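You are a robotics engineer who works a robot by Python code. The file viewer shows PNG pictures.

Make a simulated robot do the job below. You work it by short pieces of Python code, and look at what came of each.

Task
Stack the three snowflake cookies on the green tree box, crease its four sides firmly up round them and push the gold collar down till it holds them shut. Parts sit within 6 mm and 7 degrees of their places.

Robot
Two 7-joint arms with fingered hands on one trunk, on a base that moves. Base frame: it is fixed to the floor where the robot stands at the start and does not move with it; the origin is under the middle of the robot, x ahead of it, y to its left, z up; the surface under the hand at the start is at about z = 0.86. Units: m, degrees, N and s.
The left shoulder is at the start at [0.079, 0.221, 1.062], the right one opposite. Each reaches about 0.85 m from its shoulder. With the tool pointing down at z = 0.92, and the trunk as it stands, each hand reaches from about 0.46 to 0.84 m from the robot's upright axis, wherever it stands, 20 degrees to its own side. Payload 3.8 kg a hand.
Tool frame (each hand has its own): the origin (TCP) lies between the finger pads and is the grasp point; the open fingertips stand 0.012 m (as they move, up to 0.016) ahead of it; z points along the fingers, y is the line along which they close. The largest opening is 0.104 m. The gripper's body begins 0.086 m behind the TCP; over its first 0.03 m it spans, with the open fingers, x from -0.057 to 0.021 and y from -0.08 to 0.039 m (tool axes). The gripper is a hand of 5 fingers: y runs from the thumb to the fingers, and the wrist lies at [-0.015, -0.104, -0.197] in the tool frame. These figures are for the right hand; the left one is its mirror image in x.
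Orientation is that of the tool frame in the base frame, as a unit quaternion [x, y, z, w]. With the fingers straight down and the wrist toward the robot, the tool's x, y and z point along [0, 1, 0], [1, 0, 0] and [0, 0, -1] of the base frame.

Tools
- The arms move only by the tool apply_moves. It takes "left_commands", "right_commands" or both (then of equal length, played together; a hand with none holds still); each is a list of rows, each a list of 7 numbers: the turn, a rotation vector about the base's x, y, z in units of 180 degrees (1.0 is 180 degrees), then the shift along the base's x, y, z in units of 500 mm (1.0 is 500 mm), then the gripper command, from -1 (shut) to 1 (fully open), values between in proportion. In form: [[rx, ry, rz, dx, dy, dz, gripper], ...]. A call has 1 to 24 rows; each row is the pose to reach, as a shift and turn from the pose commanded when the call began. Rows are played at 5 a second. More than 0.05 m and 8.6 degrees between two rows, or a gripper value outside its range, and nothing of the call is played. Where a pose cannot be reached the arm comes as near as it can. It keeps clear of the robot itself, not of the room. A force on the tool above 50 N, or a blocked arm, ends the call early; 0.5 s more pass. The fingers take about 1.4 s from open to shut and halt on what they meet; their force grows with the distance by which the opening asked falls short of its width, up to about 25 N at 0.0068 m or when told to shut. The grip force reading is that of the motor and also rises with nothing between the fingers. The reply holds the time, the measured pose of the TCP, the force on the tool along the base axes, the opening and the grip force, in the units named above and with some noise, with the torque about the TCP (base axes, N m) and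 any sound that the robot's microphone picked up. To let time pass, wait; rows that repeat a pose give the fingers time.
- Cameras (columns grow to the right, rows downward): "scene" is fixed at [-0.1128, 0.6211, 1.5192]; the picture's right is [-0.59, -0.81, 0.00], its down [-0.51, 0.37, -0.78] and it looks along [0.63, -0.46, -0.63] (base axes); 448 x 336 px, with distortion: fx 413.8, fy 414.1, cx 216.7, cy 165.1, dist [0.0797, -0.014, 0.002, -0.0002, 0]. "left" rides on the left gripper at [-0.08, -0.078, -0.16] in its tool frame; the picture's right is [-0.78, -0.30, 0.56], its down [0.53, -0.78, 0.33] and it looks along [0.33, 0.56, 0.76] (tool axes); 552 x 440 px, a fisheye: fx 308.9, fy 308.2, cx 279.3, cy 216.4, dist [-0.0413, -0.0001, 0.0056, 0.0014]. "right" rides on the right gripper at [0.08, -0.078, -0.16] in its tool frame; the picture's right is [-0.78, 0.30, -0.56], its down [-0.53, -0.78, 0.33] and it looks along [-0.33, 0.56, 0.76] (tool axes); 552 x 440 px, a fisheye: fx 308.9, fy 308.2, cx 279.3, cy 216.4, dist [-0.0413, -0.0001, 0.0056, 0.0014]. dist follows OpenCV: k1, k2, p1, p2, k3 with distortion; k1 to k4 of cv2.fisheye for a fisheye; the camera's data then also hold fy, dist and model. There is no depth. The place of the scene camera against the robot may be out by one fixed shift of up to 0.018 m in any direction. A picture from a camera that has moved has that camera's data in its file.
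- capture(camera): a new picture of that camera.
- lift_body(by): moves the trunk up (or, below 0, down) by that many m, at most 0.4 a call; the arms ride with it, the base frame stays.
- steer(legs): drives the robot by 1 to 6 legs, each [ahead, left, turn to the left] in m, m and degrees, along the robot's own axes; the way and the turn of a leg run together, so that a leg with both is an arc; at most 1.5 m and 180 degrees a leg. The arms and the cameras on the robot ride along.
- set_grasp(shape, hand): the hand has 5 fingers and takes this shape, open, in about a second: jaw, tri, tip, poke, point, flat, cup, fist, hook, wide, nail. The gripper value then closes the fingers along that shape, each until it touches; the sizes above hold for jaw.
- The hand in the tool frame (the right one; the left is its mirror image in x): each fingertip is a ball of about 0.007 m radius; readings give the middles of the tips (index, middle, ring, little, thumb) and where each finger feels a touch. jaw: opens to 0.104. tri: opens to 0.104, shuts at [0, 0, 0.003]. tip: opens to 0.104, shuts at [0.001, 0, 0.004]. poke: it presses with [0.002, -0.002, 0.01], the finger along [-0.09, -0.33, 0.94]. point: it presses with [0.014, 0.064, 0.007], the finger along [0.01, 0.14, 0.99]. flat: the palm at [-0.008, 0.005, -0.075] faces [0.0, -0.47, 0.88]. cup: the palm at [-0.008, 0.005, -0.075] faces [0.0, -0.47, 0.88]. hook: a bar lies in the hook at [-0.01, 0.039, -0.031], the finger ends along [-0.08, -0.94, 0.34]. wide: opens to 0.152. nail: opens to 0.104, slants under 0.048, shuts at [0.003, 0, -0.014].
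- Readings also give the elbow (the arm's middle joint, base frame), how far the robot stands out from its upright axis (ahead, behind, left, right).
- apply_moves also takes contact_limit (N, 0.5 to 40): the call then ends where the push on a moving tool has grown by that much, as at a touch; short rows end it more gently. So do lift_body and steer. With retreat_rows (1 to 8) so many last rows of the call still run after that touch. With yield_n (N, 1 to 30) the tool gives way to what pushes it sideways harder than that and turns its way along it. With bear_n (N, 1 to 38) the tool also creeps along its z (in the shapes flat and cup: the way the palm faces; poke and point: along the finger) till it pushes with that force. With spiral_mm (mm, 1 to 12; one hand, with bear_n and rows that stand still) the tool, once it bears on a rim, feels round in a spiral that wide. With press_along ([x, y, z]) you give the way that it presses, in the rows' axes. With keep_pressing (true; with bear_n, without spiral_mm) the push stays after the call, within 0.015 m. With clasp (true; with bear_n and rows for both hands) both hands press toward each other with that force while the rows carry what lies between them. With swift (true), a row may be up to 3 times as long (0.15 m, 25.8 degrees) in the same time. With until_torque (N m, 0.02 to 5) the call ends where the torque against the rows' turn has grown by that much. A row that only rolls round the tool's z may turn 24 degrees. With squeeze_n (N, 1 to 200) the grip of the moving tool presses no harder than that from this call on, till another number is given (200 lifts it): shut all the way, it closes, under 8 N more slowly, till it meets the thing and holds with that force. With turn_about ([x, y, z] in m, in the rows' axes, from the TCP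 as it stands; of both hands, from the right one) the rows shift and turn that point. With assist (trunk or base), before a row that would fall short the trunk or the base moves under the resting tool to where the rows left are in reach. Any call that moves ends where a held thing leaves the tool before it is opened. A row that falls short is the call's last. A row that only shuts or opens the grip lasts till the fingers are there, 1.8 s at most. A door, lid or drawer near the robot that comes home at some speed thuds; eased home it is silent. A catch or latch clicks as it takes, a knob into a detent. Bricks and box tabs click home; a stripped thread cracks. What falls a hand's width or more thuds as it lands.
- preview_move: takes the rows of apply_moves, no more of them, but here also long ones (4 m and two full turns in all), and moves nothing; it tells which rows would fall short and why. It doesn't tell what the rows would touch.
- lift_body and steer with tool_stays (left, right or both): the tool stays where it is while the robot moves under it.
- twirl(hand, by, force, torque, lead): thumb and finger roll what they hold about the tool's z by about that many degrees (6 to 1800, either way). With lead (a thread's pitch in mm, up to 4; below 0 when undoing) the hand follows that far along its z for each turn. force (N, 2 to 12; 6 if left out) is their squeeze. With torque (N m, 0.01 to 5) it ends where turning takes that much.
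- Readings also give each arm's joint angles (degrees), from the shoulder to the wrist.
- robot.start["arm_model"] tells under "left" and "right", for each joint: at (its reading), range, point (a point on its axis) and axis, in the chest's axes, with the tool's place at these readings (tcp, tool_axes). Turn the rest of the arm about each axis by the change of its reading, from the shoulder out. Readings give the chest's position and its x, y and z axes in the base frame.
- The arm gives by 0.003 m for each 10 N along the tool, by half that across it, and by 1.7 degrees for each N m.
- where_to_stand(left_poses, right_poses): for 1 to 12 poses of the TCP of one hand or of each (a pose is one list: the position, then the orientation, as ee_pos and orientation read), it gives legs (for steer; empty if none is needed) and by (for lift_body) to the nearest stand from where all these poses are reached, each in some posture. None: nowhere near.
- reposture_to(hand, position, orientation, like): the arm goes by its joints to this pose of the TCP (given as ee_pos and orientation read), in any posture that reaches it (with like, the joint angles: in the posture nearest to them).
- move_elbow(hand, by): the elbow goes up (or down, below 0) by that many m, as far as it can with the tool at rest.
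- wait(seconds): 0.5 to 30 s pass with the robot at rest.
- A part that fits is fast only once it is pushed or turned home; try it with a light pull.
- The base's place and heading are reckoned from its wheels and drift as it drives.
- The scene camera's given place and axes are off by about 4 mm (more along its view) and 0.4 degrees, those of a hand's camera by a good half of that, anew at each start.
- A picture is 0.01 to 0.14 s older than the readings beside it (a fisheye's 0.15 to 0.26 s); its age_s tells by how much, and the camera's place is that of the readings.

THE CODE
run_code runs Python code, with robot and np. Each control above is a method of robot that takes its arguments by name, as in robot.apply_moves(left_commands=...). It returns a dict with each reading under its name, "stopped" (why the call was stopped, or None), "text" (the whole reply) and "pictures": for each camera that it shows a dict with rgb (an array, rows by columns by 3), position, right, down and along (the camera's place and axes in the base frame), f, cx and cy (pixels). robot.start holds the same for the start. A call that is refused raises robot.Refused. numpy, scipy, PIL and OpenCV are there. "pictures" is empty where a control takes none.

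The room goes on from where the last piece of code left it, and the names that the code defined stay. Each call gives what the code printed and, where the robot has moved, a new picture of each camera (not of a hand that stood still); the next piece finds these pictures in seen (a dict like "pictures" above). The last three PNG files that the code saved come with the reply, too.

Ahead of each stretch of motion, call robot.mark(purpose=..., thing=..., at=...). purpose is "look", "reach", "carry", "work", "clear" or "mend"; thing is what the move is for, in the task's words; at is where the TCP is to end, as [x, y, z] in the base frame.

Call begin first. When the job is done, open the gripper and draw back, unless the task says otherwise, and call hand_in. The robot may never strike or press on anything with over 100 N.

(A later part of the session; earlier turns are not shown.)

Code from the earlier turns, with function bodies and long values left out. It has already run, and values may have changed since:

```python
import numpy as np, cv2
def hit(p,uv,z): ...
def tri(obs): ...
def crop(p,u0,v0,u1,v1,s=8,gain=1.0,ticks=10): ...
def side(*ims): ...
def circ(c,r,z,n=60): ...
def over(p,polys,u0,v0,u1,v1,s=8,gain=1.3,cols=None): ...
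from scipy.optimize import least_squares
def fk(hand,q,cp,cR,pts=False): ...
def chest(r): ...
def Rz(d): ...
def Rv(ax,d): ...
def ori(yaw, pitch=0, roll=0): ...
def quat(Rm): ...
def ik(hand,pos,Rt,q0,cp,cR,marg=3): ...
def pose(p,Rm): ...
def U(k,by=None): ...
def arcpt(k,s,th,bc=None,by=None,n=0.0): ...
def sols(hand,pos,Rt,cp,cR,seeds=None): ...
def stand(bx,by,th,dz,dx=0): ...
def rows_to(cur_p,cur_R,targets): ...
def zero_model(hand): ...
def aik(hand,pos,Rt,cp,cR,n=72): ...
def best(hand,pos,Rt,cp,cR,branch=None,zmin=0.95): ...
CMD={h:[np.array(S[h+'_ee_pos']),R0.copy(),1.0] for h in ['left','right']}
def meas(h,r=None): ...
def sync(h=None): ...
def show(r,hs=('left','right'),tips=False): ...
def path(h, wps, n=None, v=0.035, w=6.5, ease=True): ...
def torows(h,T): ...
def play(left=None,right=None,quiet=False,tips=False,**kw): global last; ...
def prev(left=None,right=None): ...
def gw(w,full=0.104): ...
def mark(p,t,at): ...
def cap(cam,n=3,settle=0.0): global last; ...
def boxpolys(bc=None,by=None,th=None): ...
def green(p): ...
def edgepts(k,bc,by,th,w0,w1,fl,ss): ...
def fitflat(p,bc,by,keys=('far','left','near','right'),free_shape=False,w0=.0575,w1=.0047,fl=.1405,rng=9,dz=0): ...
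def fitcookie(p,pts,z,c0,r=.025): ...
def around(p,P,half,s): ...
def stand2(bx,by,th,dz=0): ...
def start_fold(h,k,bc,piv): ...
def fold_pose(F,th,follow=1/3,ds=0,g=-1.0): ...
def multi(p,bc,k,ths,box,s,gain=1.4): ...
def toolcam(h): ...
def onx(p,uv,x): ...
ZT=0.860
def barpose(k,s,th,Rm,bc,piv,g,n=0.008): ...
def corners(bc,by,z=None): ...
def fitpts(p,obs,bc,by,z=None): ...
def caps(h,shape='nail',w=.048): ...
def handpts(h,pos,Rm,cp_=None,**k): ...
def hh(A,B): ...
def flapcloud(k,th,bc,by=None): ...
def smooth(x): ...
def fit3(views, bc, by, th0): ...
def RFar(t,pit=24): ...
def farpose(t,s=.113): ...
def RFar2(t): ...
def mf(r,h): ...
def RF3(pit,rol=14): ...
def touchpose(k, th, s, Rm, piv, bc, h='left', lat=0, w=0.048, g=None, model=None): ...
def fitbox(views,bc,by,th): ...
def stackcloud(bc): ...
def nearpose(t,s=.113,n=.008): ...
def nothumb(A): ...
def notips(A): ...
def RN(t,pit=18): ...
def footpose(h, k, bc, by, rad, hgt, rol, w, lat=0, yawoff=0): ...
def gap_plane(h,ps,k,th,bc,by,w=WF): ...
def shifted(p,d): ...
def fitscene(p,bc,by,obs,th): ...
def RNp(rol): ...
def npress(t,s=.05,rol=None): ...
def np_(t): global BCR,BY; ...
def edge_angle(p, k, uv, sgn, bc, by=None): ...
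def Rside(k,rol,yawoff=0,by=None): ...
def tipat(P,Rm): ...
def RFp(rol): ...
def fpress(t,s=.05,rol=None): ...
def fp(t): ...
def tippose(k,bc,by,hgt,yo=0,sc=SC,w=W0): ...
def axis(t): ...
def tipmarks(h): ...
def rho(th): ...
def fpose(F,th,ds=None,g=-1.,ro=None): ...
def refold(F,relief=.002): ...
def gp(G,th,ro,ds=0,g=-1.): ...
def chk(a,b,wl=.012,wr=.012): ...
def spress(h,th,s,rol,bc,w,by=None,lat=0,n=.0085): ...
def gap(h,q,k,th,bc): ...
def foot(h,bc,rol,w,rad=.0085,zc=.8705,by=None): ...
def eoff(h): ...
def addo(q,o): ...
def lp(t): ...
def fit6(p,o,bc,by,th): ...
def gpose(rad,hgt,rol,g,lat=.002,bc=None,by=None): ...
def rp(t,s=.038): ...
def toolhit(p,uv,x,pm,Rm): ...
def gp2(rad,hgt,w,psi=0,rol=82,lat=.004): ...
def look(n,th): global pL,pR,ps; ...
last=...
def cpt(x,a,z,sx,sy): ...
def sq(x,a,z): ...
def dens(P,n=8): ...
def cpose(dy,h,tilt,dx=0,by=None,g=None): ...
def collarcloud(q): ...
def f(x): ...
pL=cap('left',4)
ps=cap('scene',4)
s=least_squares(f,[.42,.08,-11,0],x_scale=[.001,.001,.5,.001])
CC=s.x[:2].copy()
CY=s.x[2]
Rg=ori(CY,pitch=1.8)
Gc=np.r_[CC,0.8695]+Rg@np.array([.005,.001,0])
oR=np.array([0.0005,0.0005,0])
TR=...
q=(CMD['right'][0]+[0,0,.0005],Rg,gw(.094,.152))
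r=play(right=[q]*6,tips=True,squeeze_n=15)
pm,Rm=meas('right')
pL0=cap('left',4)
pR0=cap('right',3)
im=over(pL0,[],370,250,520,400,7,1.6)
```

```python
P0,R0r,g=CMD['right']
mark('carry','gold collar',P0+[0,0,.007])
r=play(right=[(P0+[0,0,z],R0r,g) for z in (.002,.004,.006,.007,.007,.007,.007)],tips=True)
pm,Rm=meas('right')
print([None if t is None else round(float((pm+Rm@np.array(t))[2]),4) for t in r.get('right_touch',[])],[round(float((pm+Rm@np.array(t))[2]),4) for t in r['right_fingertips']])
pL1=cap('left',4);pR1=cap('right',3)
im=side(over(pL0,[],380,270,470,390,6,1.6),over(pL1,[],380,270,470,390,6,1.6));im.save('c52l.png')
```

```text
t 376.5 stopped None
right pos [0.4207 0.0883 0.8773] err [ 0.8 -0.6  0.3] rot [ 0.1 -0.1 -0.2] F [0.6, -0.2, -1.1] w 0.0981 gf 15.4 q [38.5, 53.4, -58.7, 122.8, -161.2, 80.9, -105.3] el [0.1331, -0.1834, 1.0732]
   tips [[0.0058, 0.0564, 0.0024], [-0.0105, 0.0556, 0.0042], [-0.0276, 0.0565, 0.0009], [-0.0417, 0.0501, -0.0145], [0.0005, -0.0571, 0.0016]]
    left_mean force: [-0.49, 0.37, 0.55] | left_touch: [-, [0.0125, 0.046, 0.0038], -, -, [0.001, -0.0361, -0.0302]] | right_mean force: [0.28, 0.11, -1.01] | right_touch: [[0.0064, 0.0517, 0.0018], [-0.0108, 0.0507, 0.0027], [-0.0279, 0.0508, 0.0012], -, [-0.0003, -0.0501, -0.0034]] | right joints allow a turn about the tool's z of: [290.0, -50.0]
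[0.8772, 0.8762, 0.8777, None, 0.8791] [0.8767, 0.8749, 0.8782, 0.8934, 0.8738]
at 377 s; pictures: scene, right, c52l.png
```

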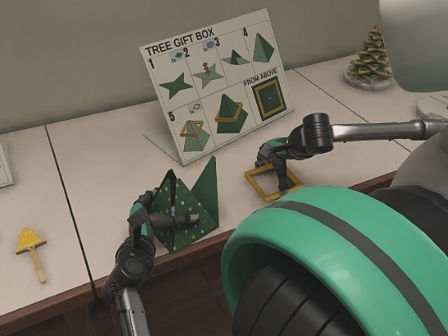

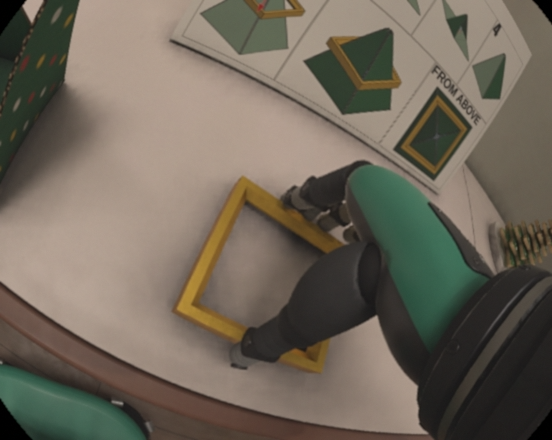

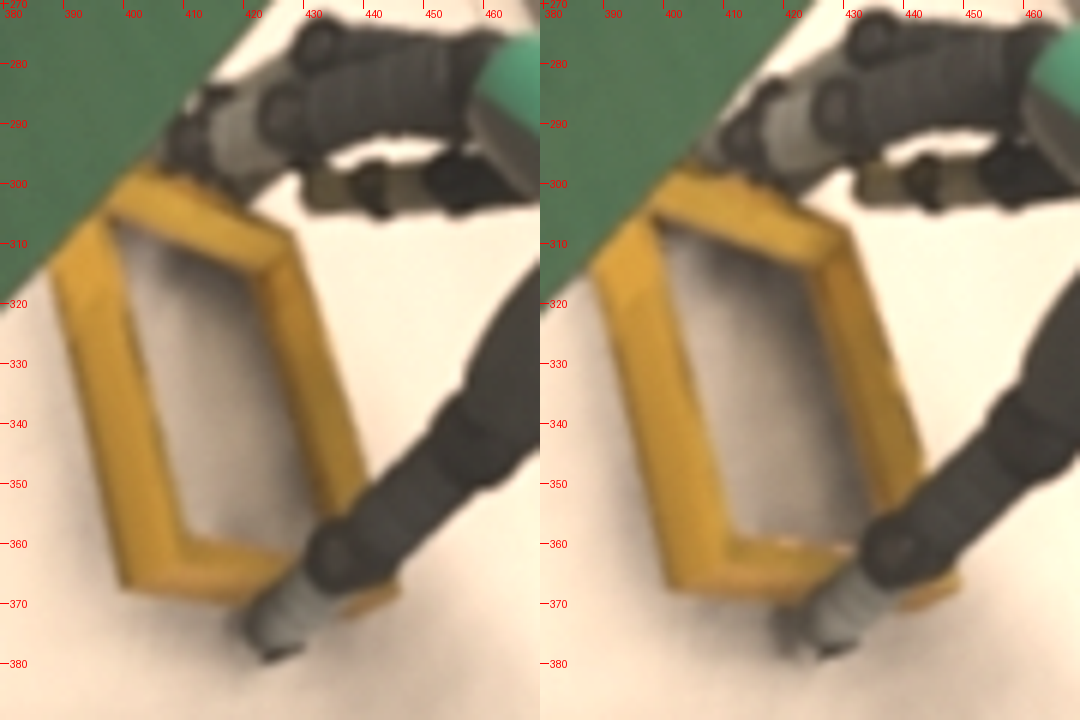

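```python
r=play(right=[(P0+[0,0,z],R0r,g) for z in (.010,.015,.020,.023,.023,.023,.023,.023)],tips=True)
pL2=cap('left',2);pR2=cap('right',3)
im=side(over(pR0,[],160,160,360,390,3,1.6),over(pR2,[],160,160,360,390,3,1.6));im.save('c53r.png')
im=side(over(pL1,[],380,270,480,390,5,1.6),over(pL2,[],380,270,480,390,5,1.6));im.save('c53l.png')
```

```text
t 378.9 stopped stopped in row 8 (right hand): the held thing left the tool; the commanded pose is now the measured one
right pos [0.4182 0.0883 0.8922] err [0. 0. 0.] rot [0. 0. 0.] F [0.3, 0.4, 0.8] w 0.095 gf 0.1 q [39.8, 54.2, -57.6, 124.6, -159.1, 82.8, -105.9] el [0.1338, -0.185, 1.0787]
   tips [[0.0051, 0.0538, 0.0038], [-0.0113, 0.0544, 0.004], [-0.0277, 0.0545, -0.0005], [-0.0428, 0.0521, -0.0167], [-0.0001, -0.0551, 0.0026]]
    left_mean force: [-0.06, 0.39, 0.56] | left_touch: [-, [0.0129, 0.046, 0.0037], -, -, [0.0021, -0.0367, -0.0299]] | right_mean force: [-0.28, 0.08, -0.81] | right joints allow a turn about the tool's z of: [290.0, -50.0] | stopped in row 8 (right hand): the held thing left the tool; the commanded pose is now the measured one
at 379 s; pictures: scene, right, c53r.png, c53l.png
```

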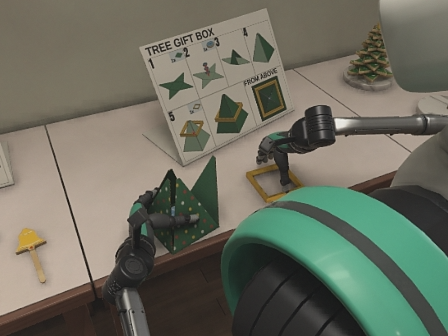

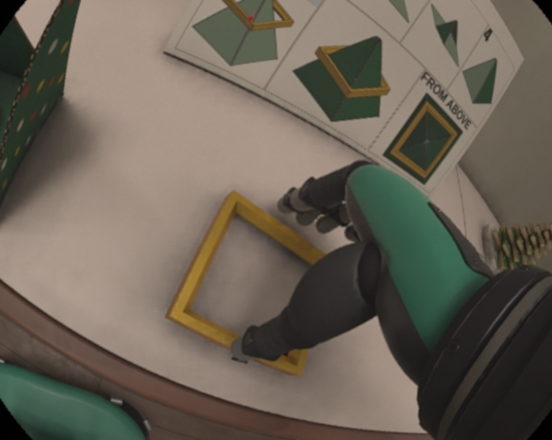

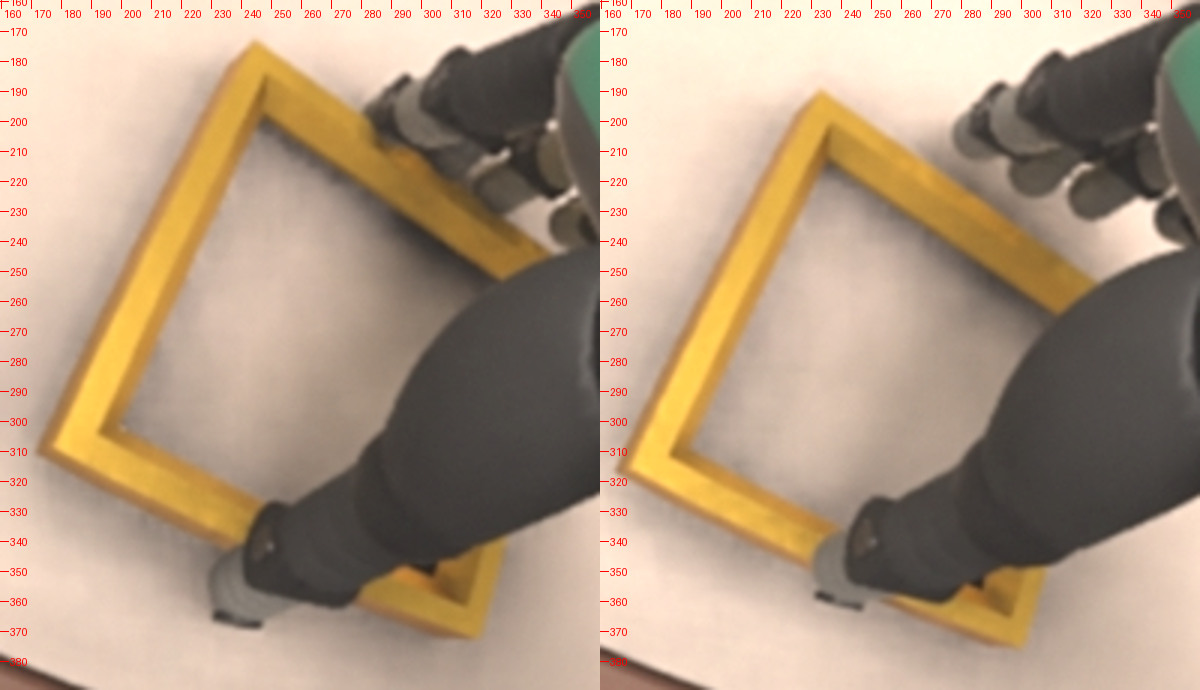

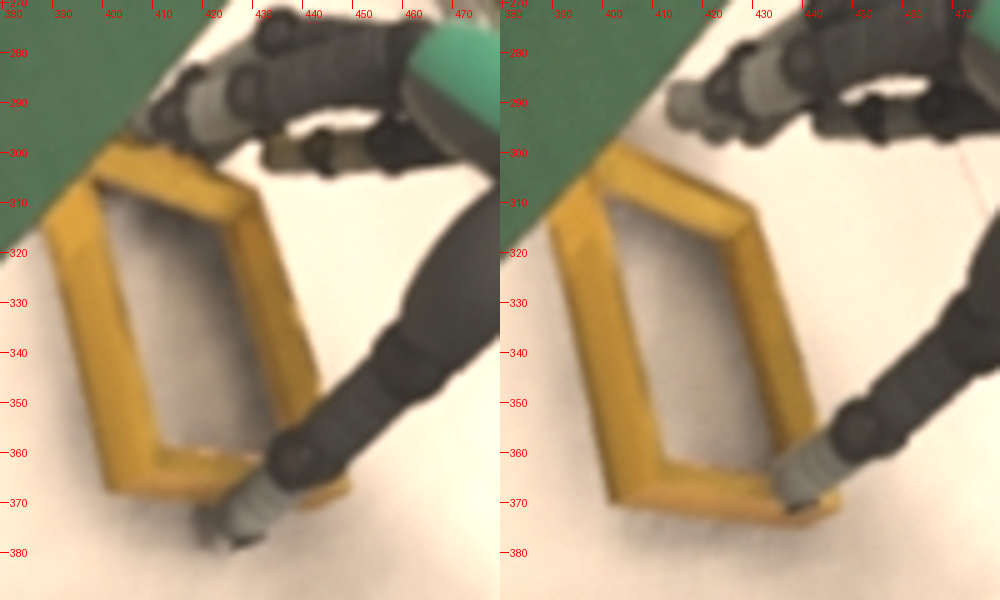

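```python
pR=cap('right',3)
im=over(pR,[],150,170,350,390,5,1.6);im.save('c54r.png')
obs=[('ob',-1,1,(165.5,316.5)),('ot',-1,1,(169.5,316)),('ot',1,1,(234,189.5)),('it',-1,1,(183,311)),('it',1,1,(237,201)),('ir',1,1,(235.5,212.5)),('ot',-1,-1,(301.5,375)),('it',-1,-1,(297.5,365))]
s=least_squares(f,[.42,.08,-11,0],x_scale=[.001,.001,.5,.001]);print(s.x.round(4),s.fun.round(1))
CC=s.x[:2].copy();CY=s.x[2]
tp=np.array([[0.006,0.056,0.003],[-0.0105,0.0556,0.0042],[-0.028,0.0563,0.0003],[0.0005,-0.0571,0.0016]])
for pit,rol in ((.5,3),(.8,4),(.8,6),(1,5)):
    Rg=Rv(np.cross([0,0,1],U('right',CY)),rol)@ori(CY,pitch=pit);z=(tp@Rg.T)[:,2];print(pit,rol,((z-z.min())*1000).round(1))
```

```text
[  0.4168   0.0817 -11.1208   0.002 ] [-0.2  0.3  0.8 -0.5 -0.8 -0.2  0.3  0.5 -0.2 -0.9  0.8  0.3 -0.4  0.3 -0.4  0.2]
0.5 3 [2.1 0.  3.  2.2]
0.8 4 [2.4 0.  2.7 1.8]
0.8 6 [2.9 0.  2.1 2.2]
1 5 [2.6 0.  2.4 1.6]
at 379 s; pictures: c54r.png
```

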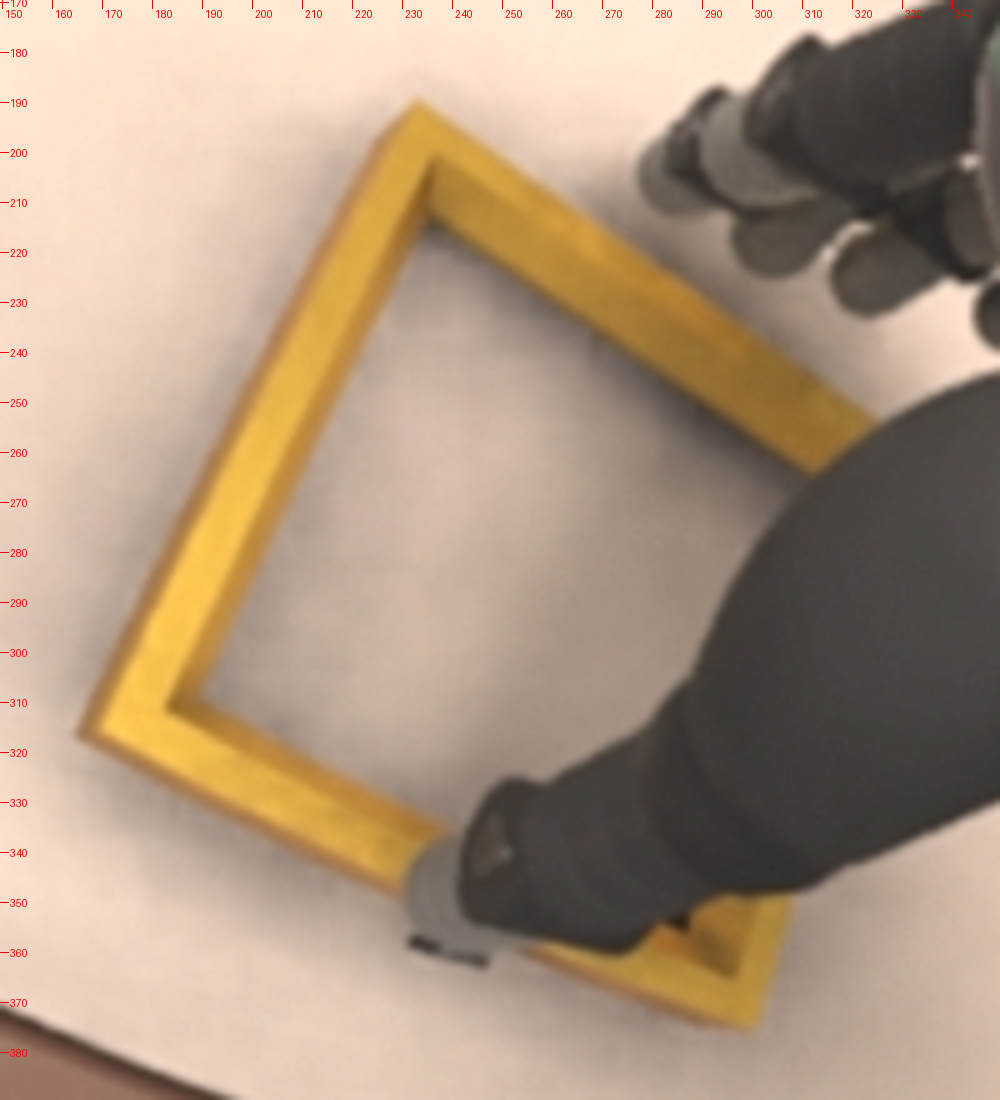

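```python
Rg=Rv(np.cross([0,0,1],U('right',CY)),4)@ori(CY,pitch=.8)
zt=.8682-(tp@Rg.T)[:,2].min();print(zt)
Gc=np.r_[CC,zt]+Rz(CY)@np.array([.001,.006,0])
oR=np.array([0.0005,-0.0003,0])
CMD['right'][2]=gw(.095,.152)
mark('mend','gold collar',Gc)
TR=[(CMD['right'][0]+(Gc-CMD['right'][0])*[.5,.5,.1],Rg,gw(.106,.152))]+[(Gc+oR+[0,0,z],Rg,gw(.111,.152)) for z in (.014,.008,.003,0,-.0005,-.0005)]
r=play(right=TR,tips=True,squeeze_n=10)
pm,Rm=meas('right');print(((np.r_[CC,ZT+.006]-pm)@Rm).round(4))
assert not r['stopped'] and np.linalg.norm(r['right_contact_force'])<3
dz=np.clip(zt-.0008-pm[2],-.002,.002)
q=(CMD['right'][0]+[0,0,dz],Rg,gw(.096,.152))
r=play(right=[q]*7,tips=True,squeeze_n=5)
def heights(r):
    pm,Rm=meas('right',r)
    print('touch z',[None if t is None else round(float((pm+Rm@np.array(t))[2]),4) for t in r.get('right_touch',[])],'centres',[round(float((pm+Rm@np.array(t))[2]),4) for t in r['right_fingertips']])
heights(r)
pL0=cap('left',3);pR0=cap('right',3)
im=over(pL0,[],370,250,520,400,7,1.6);im.save('c55l.png')
```

```text
0.872347397377691
t 380.6 stopped None
right pos [0.4199 0.0876 0.8716] err [ 0.5  0.5 -0.2] rot [0.1 0.  0.2] F [0.1, 0.0, 0.7] w 0.1096 gf 0.0 q [36.9, 55.7, -57.1, 122.7, -158.8, 76.1, -103.4] el [0.1244, -0.1933, 1.0776]
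   tips [[0.007, 0.0606, 0.0022], [-0.0111, 0.0632, 0.0021], [-0.0272, 0.0635, -0.0016], [-0.0429, 0.0589, -0.0201], [0.0, -0.063, 0.0003]]
    left_touch: [-, [0.0131, 0.0465, 0.0036], -, -, [0.0014, -0.0363, -0.0302]] | right joints allow a turn about the tool's z of: [300.0, -50.0]
[-0.0068 -0.002   0.0051]
t 382.6 stopped None
right pos [0.4198 0.0876 0.8719] err [0.4 0.5 0.1] rot [0.1 0.3 0.2] F [0.5, 0.1, 2.1] w 0.0975 gf 5.2 q [37.0, 55.7, -57.0, 122.7, -158.3, 76.2, -103.6] el [0.1244, -0.1933, 1.0776]
   tips [[0.0069, 0.054, 0.003], [-0.0111, 0.0539, 0.0041], [-0.0272, 0.0537, -0.0008], [-0.0428, 0.0474, -0.0142], [0.0001, -0.0599, 0.0003]]
    left_mean force: [-0.07, 0.36, 0.27] | left_touch: [-, [0.0126, 0.0457, 0.0035], -, -, [0.0004, -0.0375, -0.0295]] | right_mean force: [-0.01, -0.04, 1.31] | right_touch: [[0.0059, 0.0485, -0.0002], [-0.0111, 0.048, 0.0046], [-0.0271, 0.0472, -0.0003], -, [0.0003, -0.0537, -0.0012]] | right joints allow a turn about the tool's z of: [300.0, -50.0]
touch z [0.8729, 0.867, 0.8707, None, 0.8726] centres [0.8699, 0.8675, 0.8713, 0.8835, 0.8711]
at 383 s; pictures: scene, right, c55l.png
```

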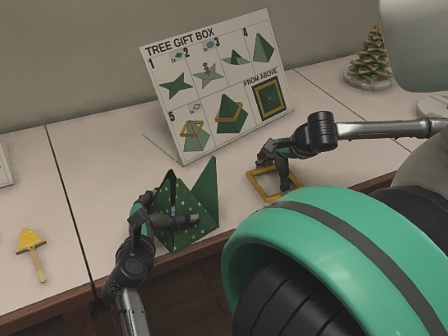

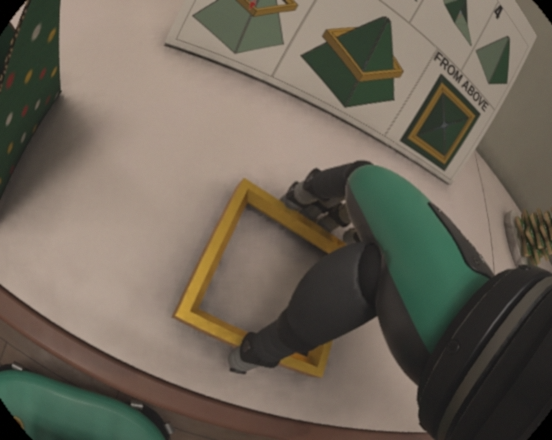

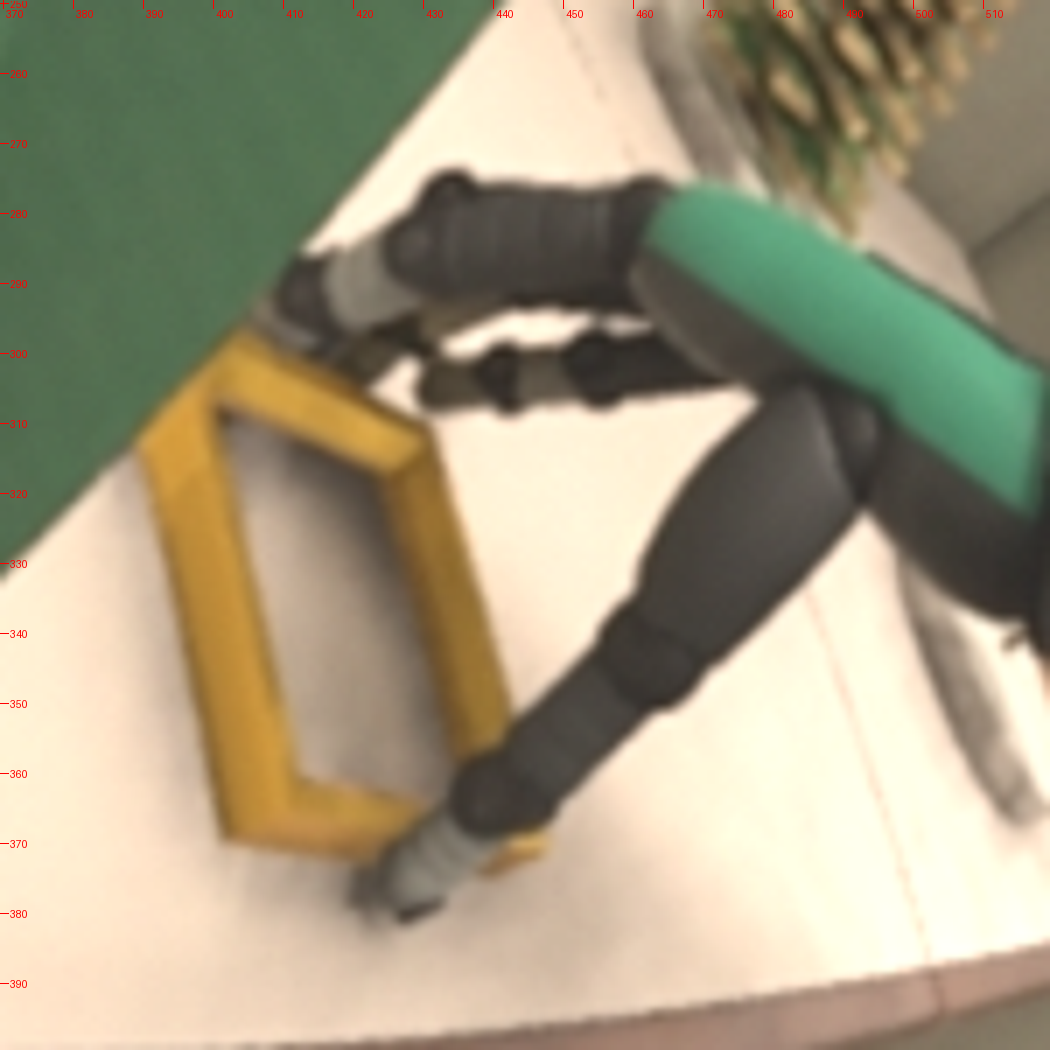

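```python
import inspect
print(CMD)
print(last['text'] if isinstance(last,dict) and 'text' in last else last)
pR=cap('right',1); pL=cap('left',1); pS=cap('scene',1)
from PIL import Image
Image.fromarray(np.asarray(pR['rgb']).astype(np.uint8)).resize((1104,880),Image.LANCZOS).save('d01.png')
Image.fromarray(np.asarray(pL['rgb']).astype(np.uint8)).resize((1104,880),Image.LANCZOS).save('d02.png')
Image.fromarray(np.asarray(pS['rgb']).astype(np.uint8)).resize((1344,1008),Image.LANCZOS).save('d03.png')
```

```text
{'left': [array([0.4385, 0.3371, 0.9104]), array([[-0.0445,  0.9869,  0.1553],
       [ 0.272 ,  0.1616, -0.9486],
       [-0.9613, -0.    , -0.2756]]), 0.42105263157894735], 'right': [array([0.4194, 0.0871, 0.8718]), array([[ 0.1924,  0.9809,  0.0272],
       [ 0.9788, -0.1938,  0.0657],
       [ 0.0698,  0.0139, -0.9975]]), 0.26315789473684226]}
t: 382.6
left_ee_pos: [0.4373, 0.3374, 0.9128]
left_orientation: [0.516, 0.609, -0.39, 0.46]
left_contact_force: [-0.1, 0.0, -0.1]
left_mean force: [-0.07, 0.36, 0.27]
left_wrist_torque: [0.03, -0.01, 0.0]
left_gripper_width: 0.0923
left_gripper_force: 1.0
left_shape: wide
left_fingertips: [[-0.006, 0.0512, 0.0032], [0.0113, 0.0522, 0.0041], [0.0277, 0.0614, -0.0018], [0.043, 0.0692, -0.0281], [-0.0001, -0.0528, 0.004]]
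left_touch: [-, [0.0126, 0.0457, 0.0035], -, -, [0.0004, -0.0375, -0.0295]]
left_joint angles: [-1.1, 23.7, -12.0, 105.4, 80.2, -32.9, 20.1]
left_elbow: [-0.0194, 0.5831, 0.9548]
right_ee_pos: [0.4198, 0.0876, 0.8719]
right_orientation: [0.771, 0.636, 0.03, -0.019]
right_contact_force: [0.5, 0.1, 2.1]
right_mean force: [-0.01, -0.04, 1.31]
right_wrist_torque: [0.02, 0.14, 0.0]
right_gripper_width: 0.0975
right_gripper_force: 5.2
right_shape: wide
right_fingertips: [[0.0069, 0.054, 0.003], [-0.0111, 0.0539, 0.0041], [-0.0272, 0.0537, -0.0008], [-0.0428, 0.0474, -0.0142], [0.0001, -0.0599, 0.0003]]
right_touch: [[0.0059, 0.0485, -0.0002], [-0.0111, 0.048, 0.0046], [-0.0271, 0.0472, -0.0003], -, [0.0003, -0.0537, -0.0012]]
right_joint angles: [37.0, 55.7, -57.0, 122.7, -158.3, 76.2, -103.6]
right_elbow: [0.1244, -0.1933, 1.0776]
right joints allow a turn about the tool's z of: [300.0, -50.0]
trunk travel left (down, up): [-0.299, 0.158]
robot x, y, heading: [-0.0432, 0.2468, 2.7]
stands out: [0.553, 0.376, 0.402, 0.523]
chest position: [-0.0505, 0.2492, 1.2269]
chest axes: [[0.9968, 0.0444, -0.067], [-0.0445, 0.999, 0.0], [0.0669, 0.003, 0.9978]]
at 383 s; pictures: d01.png, d02.png, d03.png
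```

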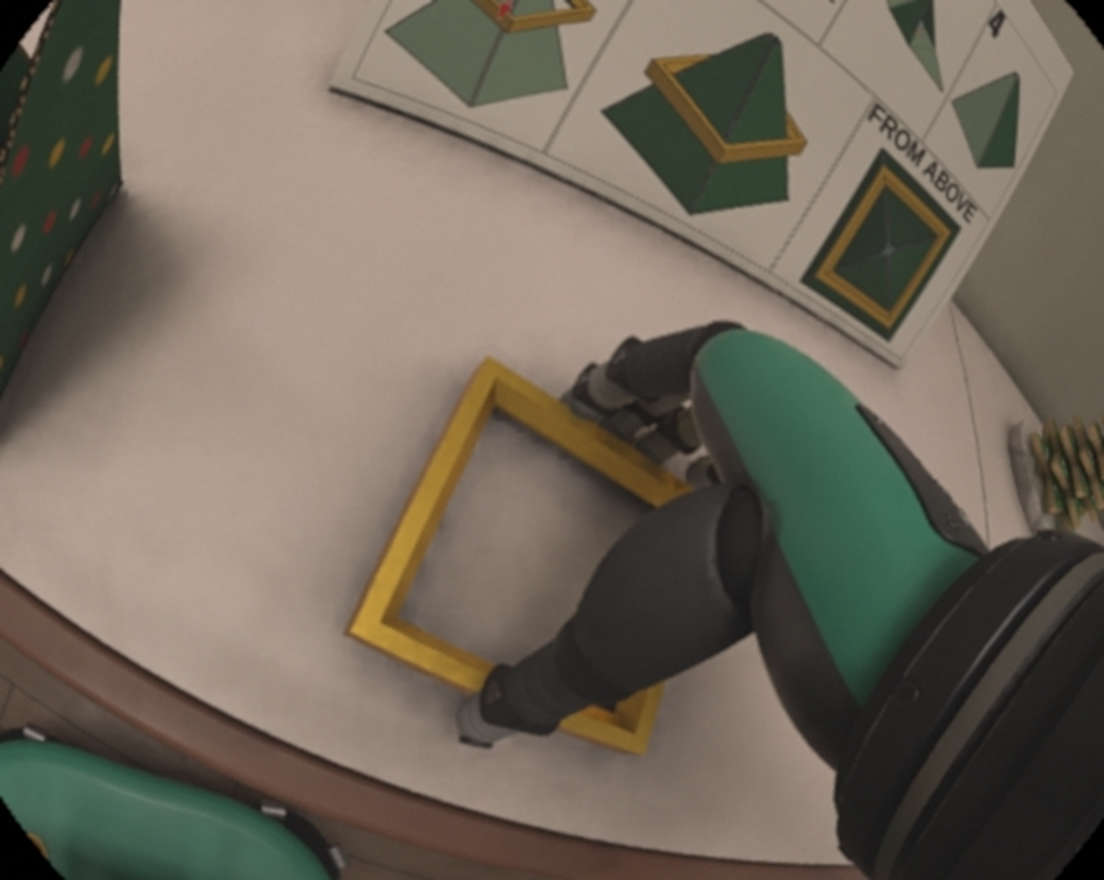

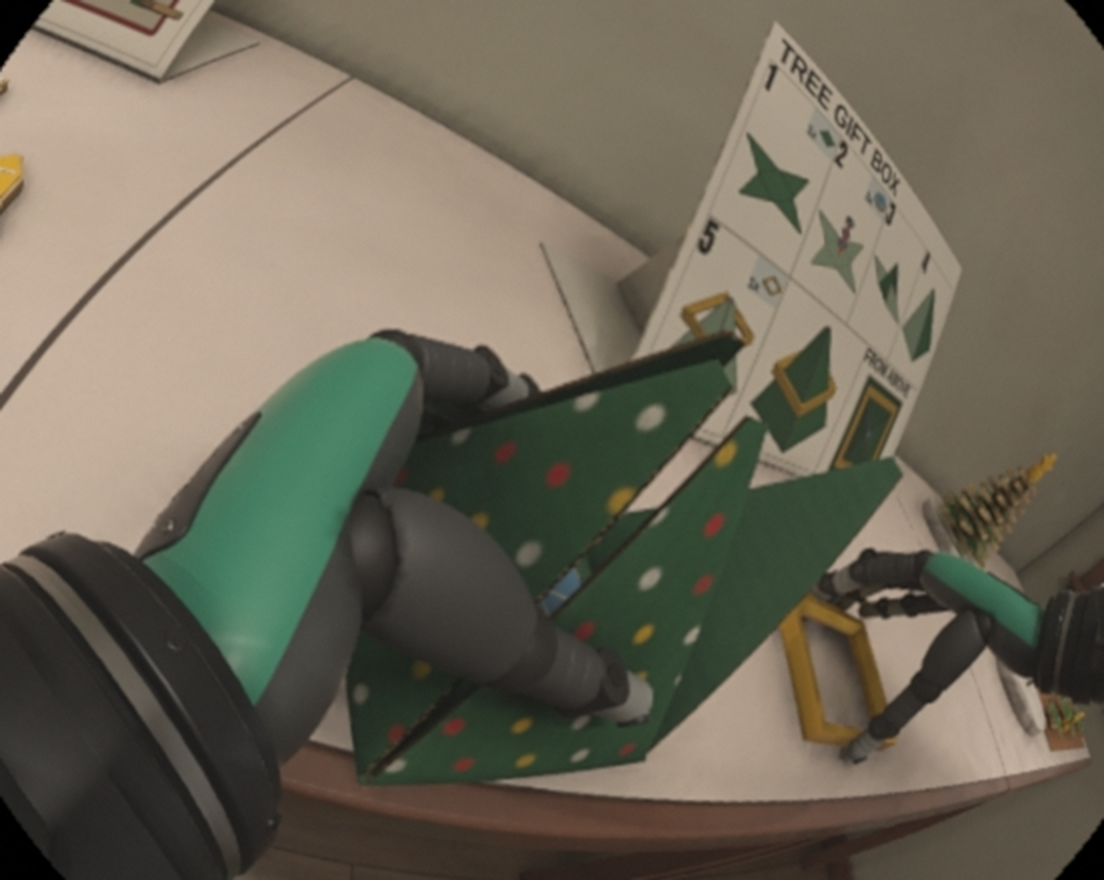

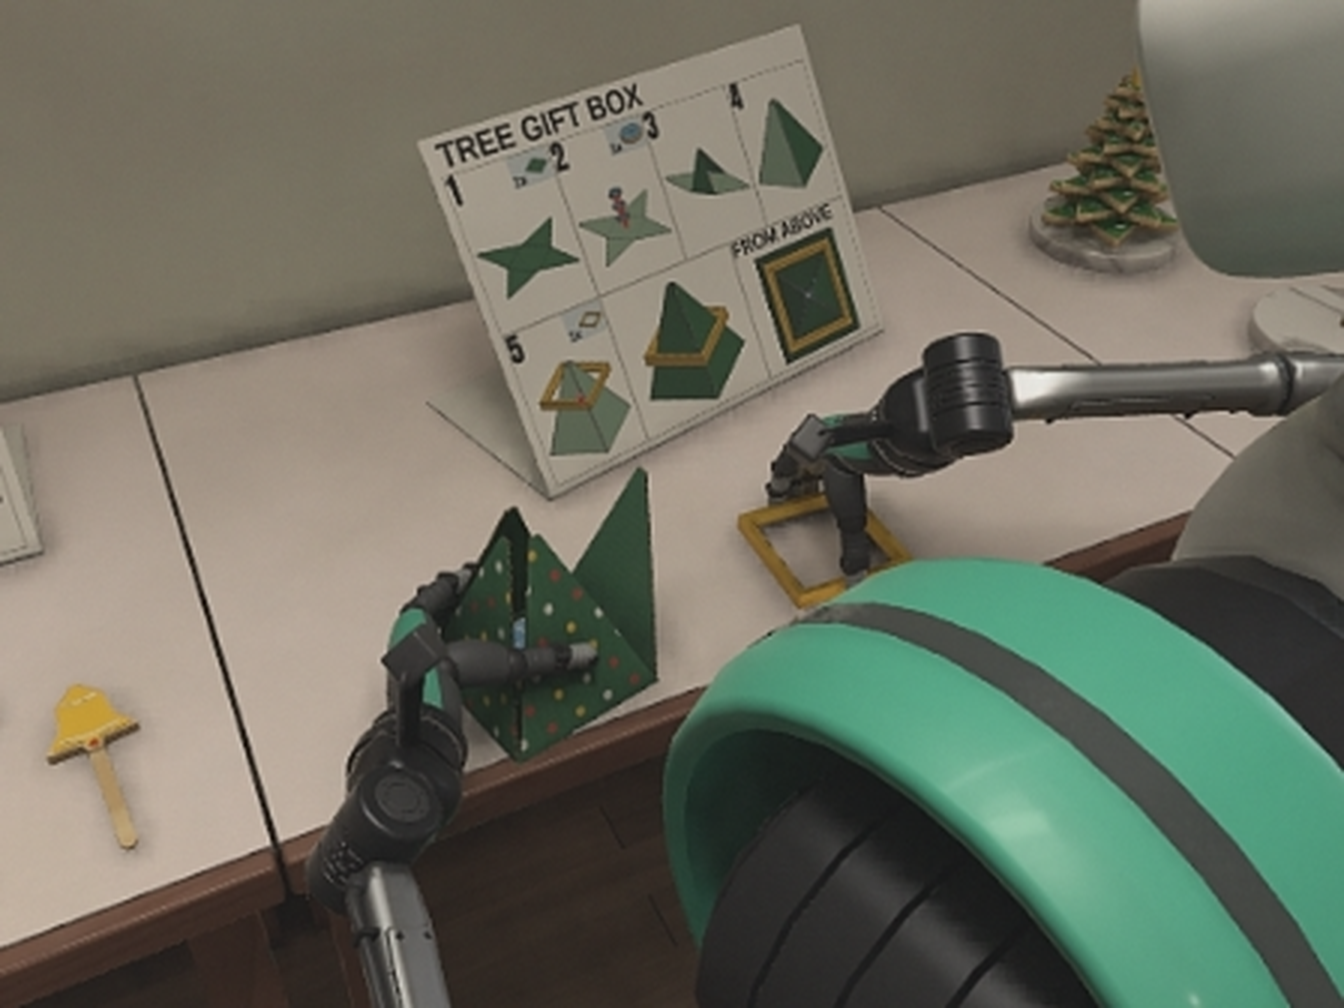

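```python
pR0=pR; pL0=pL
pm0,Rm0=meas('right')
tgt=CMD['right'][0]+np.array([0,0,0.008])
mark('carry','gold collar',tgt)
T=path('right',[(tgt,None,None)],3)
r=play(right=T+[T[-1]],tips=True)
print(r.get('right_touch'))
seq=[]
for i in range(4):
    p=cap('right',1); rr=p['rs'][0]; seq.append(p)
    print(rr['t'],rr['right_gripper_width'],rr['right_gripper_force'],rr['right_contact_force'],rr.get('right_touch'))
pL=cap('left',1)
side(crop(pR0,160,160,380,390,3,1.3),crop(seq[0],160,160,380,390,3,1.3),crop(seq[-1],160,160,380,390,3,1.3)).save('d04.png')
side(crop(pL0,380,270,500,400,6,1.4),crop(pL,380,270,500,400,6,1.4)).save('d05.png')
```

```text
t 383.9 stopped None
right pos [0.4203 0.0882 0.8828] err [0.9 1.1 3. ] rot [0.2 0.1 0.2] F [1.1, -0.3, 2.4] w 0.0942 gf 1.2 q [37.7, 56.0, -56.4, 123.6, -157.3, 77.2, -103.8] el [0.1254, -0.1939, 1.0826]
   tips [[0.0058, 0.0526, 0.0047], [-0.0113, 0.053, 0.0036], [-0.0266, 0.0519, 0.0], [-0.0428, 0.0474, -0.0142], [0.0001, -0.0567, 0.0029]]
    left_touch: [-, [0.0125, 0.0463, 0.0036], -, -, [0.0008, -0.0371, -0.0288]] | right_touch: [[0.0064, 0.0466, 0.0029], [-0.0106, 0.0466, 0.0035], [-0.0266, 0.0464, 0.0011], -, [0.0001, -0.0552, 0.0087]] | right joints allow a turn about the tool's z of: [50.0, -50.0]
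[[0.0064, 0.0466, 0.0029], [-0.0106, 0.0466, 0.0035], [-0.0266, 0.0464, 0.0011], None, [0.0001, -0.0552, 0.0087]]
Traceback (most recent call last):
  File "code166", line 12, in <module>
    print(rr['t'],rr['right_gripper_width'],rr['right_gripper_force'],rr['right_contact_force'],rr.get('right_touch'))
          ~~^^^^^
KeyError: 't'
at 384 s; pictures: scene, right
```

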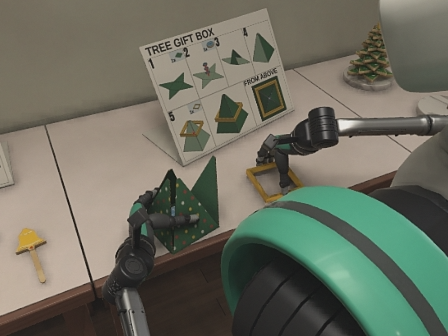

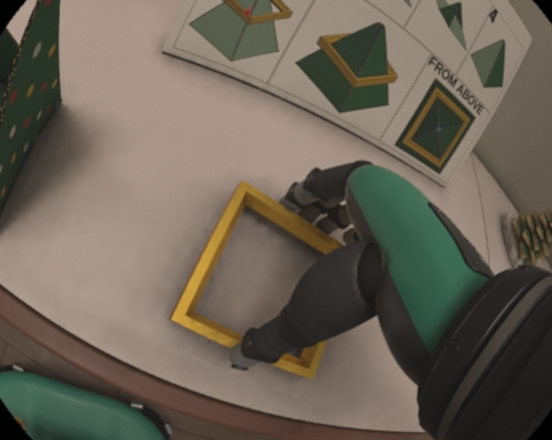

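```python
pR=cap('right',2);pL=cap('left',2);pS=cap('scene',2)
side(crop(pR0,160,160,380,390,3,1.3),crop(pR,160,160,380,390,3,1.3)).save('d04.png')
side(crop(pL0,380,270,500,400,6,1.4),crop(pL,380,270,500,400,6,1.4)).save('d05.png')
crop(pS,230,130,320,215,10,1.4).save('d06.png')
print(pR['rs'][0].keys())
heights(last)
```

```text
dict_keys(['stopped', 'text', 'taken', 'pictures'])
touch z [0.8809, 0.8791, 0.8803, None, 0.8735] centres [0.8791, 0.879, 0.8814, 0.8944, 0.8793]
at 384 s; pictures: d04.png, d05.png, d06.png
```

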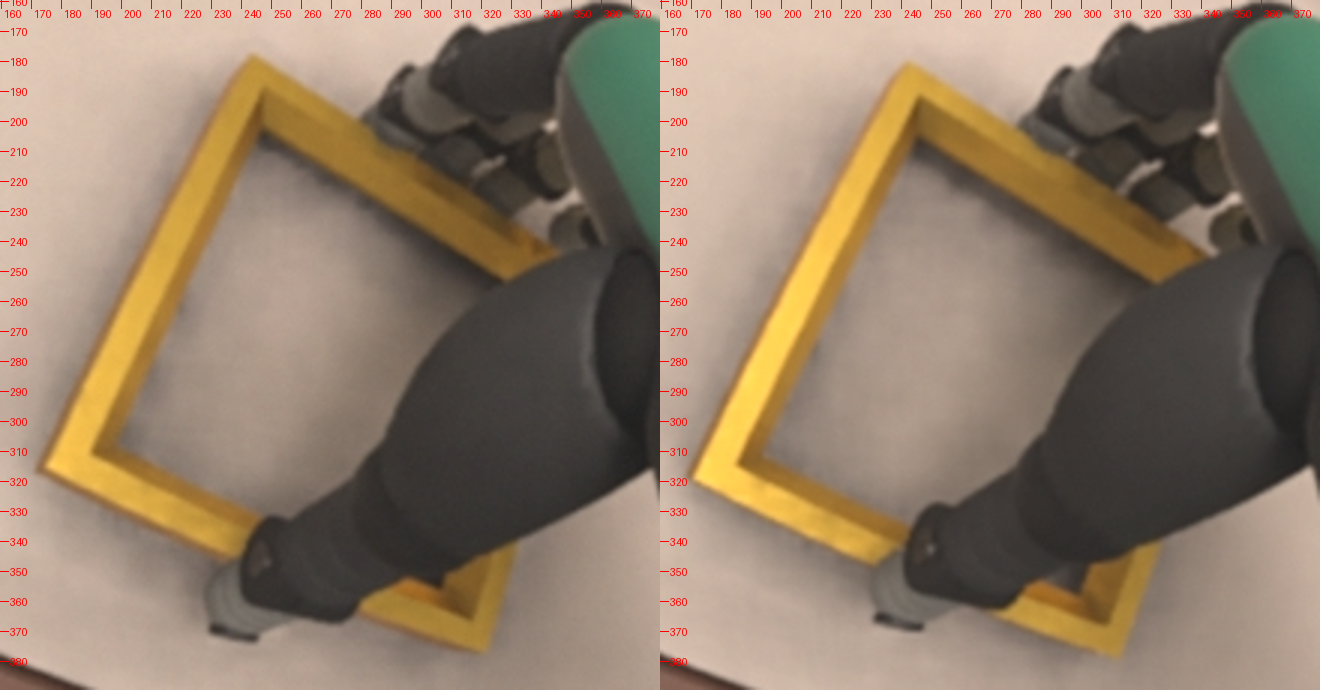

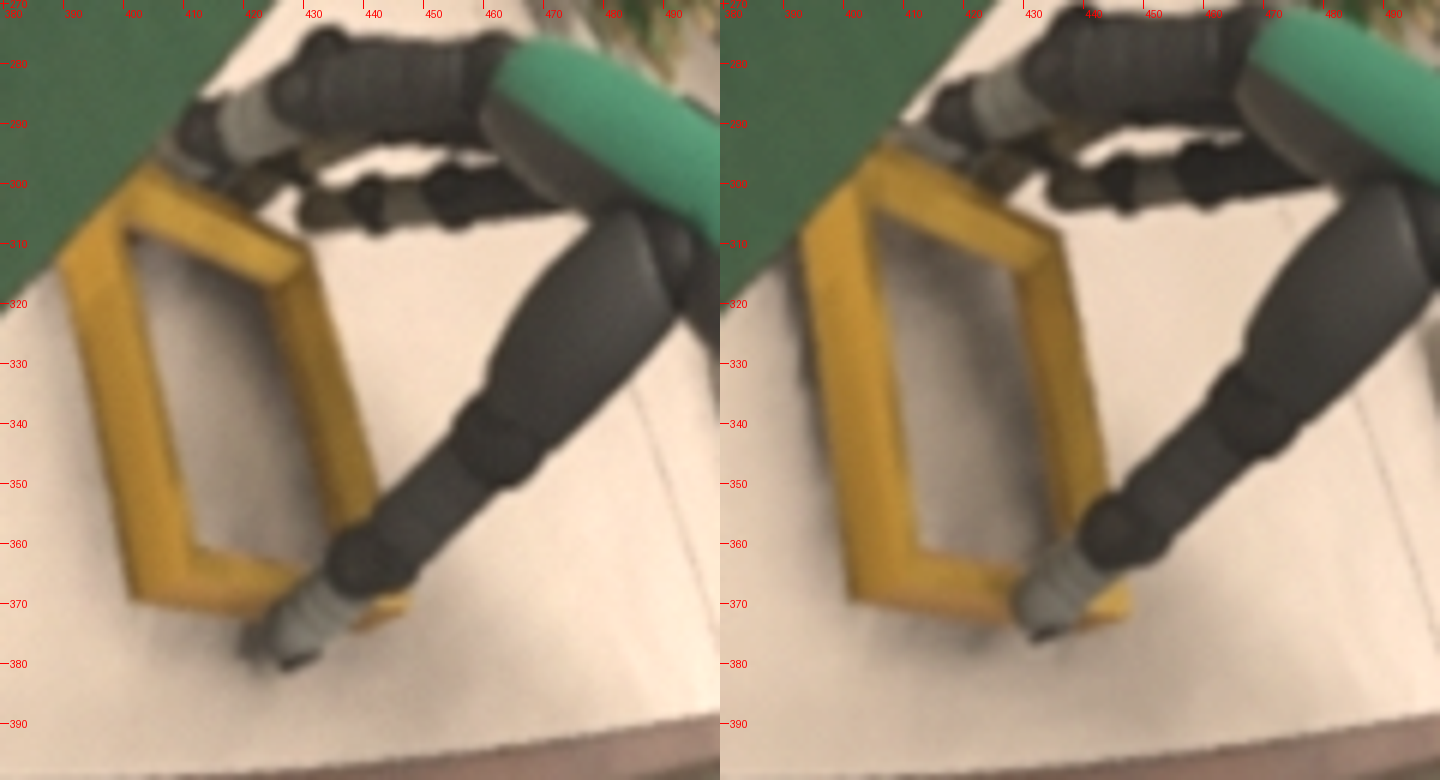

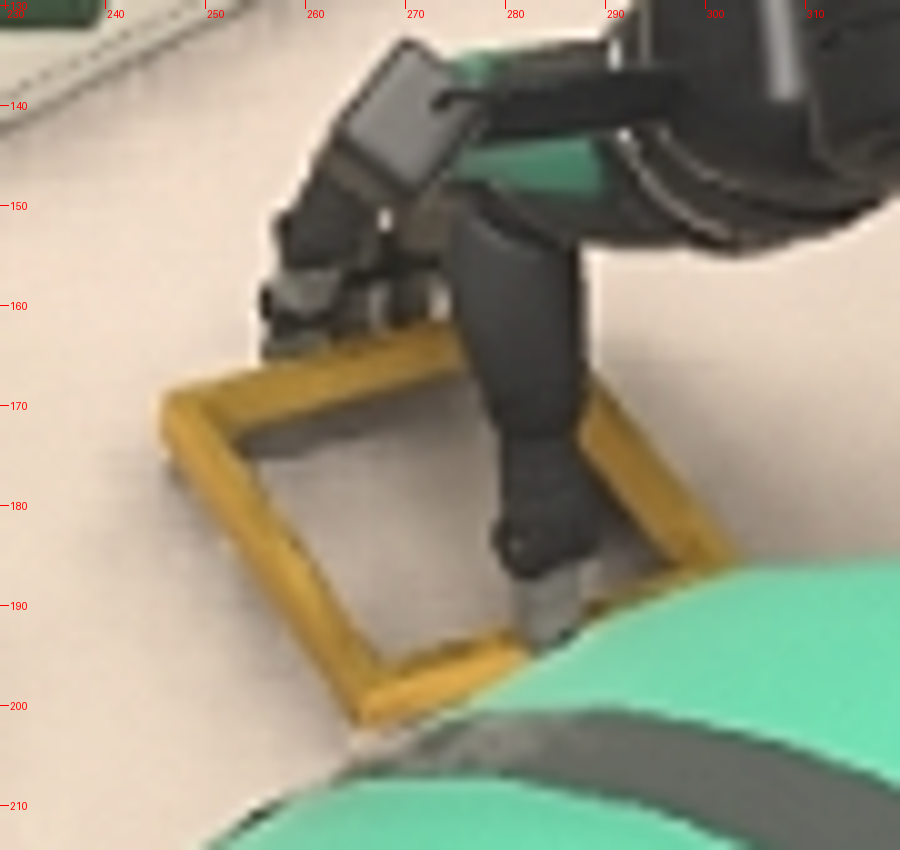

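```python
from PIL import ImageDraw
names=[k for k,v in globals().items() if isinstance(v,dict) and 'rgb' in v]
ims=[]
for k in names:
    a=Image.fromarray(np.asarray(globals()[k]['rgb']).astype(np.uint8)).resize((345,275))
    ImageDraw.Draw(a).text((5,5),k,fill=(255,255,0)); ims.append(a)
W=5;H=(len(ims)+W-1)//W
S=Image.new('RGB',(345*W,275*H))
for i,a in enumerate(ims): S.paste(a,(345*(i%W),275*(i//W)))
S.save('d07.png')
fs=['c4_r.png','c5.png','c6.png','c7.png','c8.png','c9r.png','c10.png','c12l.png','c12r.png','c13r.png','c15r.png','c18l.png','c18r.png','c19l.png','c19r.png','c20.png','c25l.png','c25r.png','c29l.png','c33l.png']
S=Image.new('RGB',(400*5,300*4))
for i,n_ in enumerate(fs):
    a=Image.open(n_).convert('RGB');a.thumbnail((400,300));ImageDraw.Draw(a).text((5,5),n_,fill=(255,255,0));S.paste(a,(400*(i%5),300*(i//5)))
S.save('d08.png')
print(robot.start['text'][:3000])
```

```text
t: 0.0
left_ee_pos: [0.4592, 0.3875, 1.112]
left_orientation: [0.707, 0.707, 0.0, 0.0]
left_contact_force: [-0.4, 0.8, 1.2]
left_wrist_torque: [0.02, -0.05, 0.01]
left_gripper_width: 0.1036
left_gripper_force: 0.1
left_shape: jaw
left_fingertips: [[-0.0066, 0.0576, 0.0022], [0.0107, 0.0586, 0.0038], [0.0287, 0.06, 0.0003], [0.0435, 0.0568, -0.0184], [-0.0006, -0.0593, 0.0033]]
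left_joint angles: [76.1, 66.7, -7.3, 108.2, 74.6, -114.2, 21.6]
left_elbow: [0.1974, 0.4873, 1.0287]
right_ee_pos: [0.5717, -0.0473, 1.0999]
right_orientation: [0.707, 0.707, 0.0, 0.0]
right_contact_force: [-1.0, 0.1, 0.4]
right_wrist_torque: [0.02, -0.01, -0.01]
right_gripper_width: 0.1036
right_gripper_force: 0.2
right_shape: jaw
right_fingertips: [[0.0058, 0.0578, 0.0029], [-0.0108, 0.0584, 0.004], [-0.0283, 0.0591, 0.0], [-0.0431, 0.0574, -0.0183], [-0.0007, -0.0587, 0.0018]]
right_joint angles: [114.9, 24.2, -63.6, 90.0, -114.5, 103.7, -122.8]
right_elbow: [0.3467, -0.3185, 1.1309]
trunk travel left (down, up): [-0.15, 0.306]
robot x, y, heading: [-0.0057, 0.0006, -0.2]
stands out: [0.648, 0.316, 0.562, 0.393]
chest position: [0.0413, 0.0003, 1.0713]
chest axes: [[0.97, 0.0, -0.243], [0.0, 1.0, -0.0001], [0.243, 0.0001, 0.97]]
at 384 s; pictures: d07.png, d08.png
```

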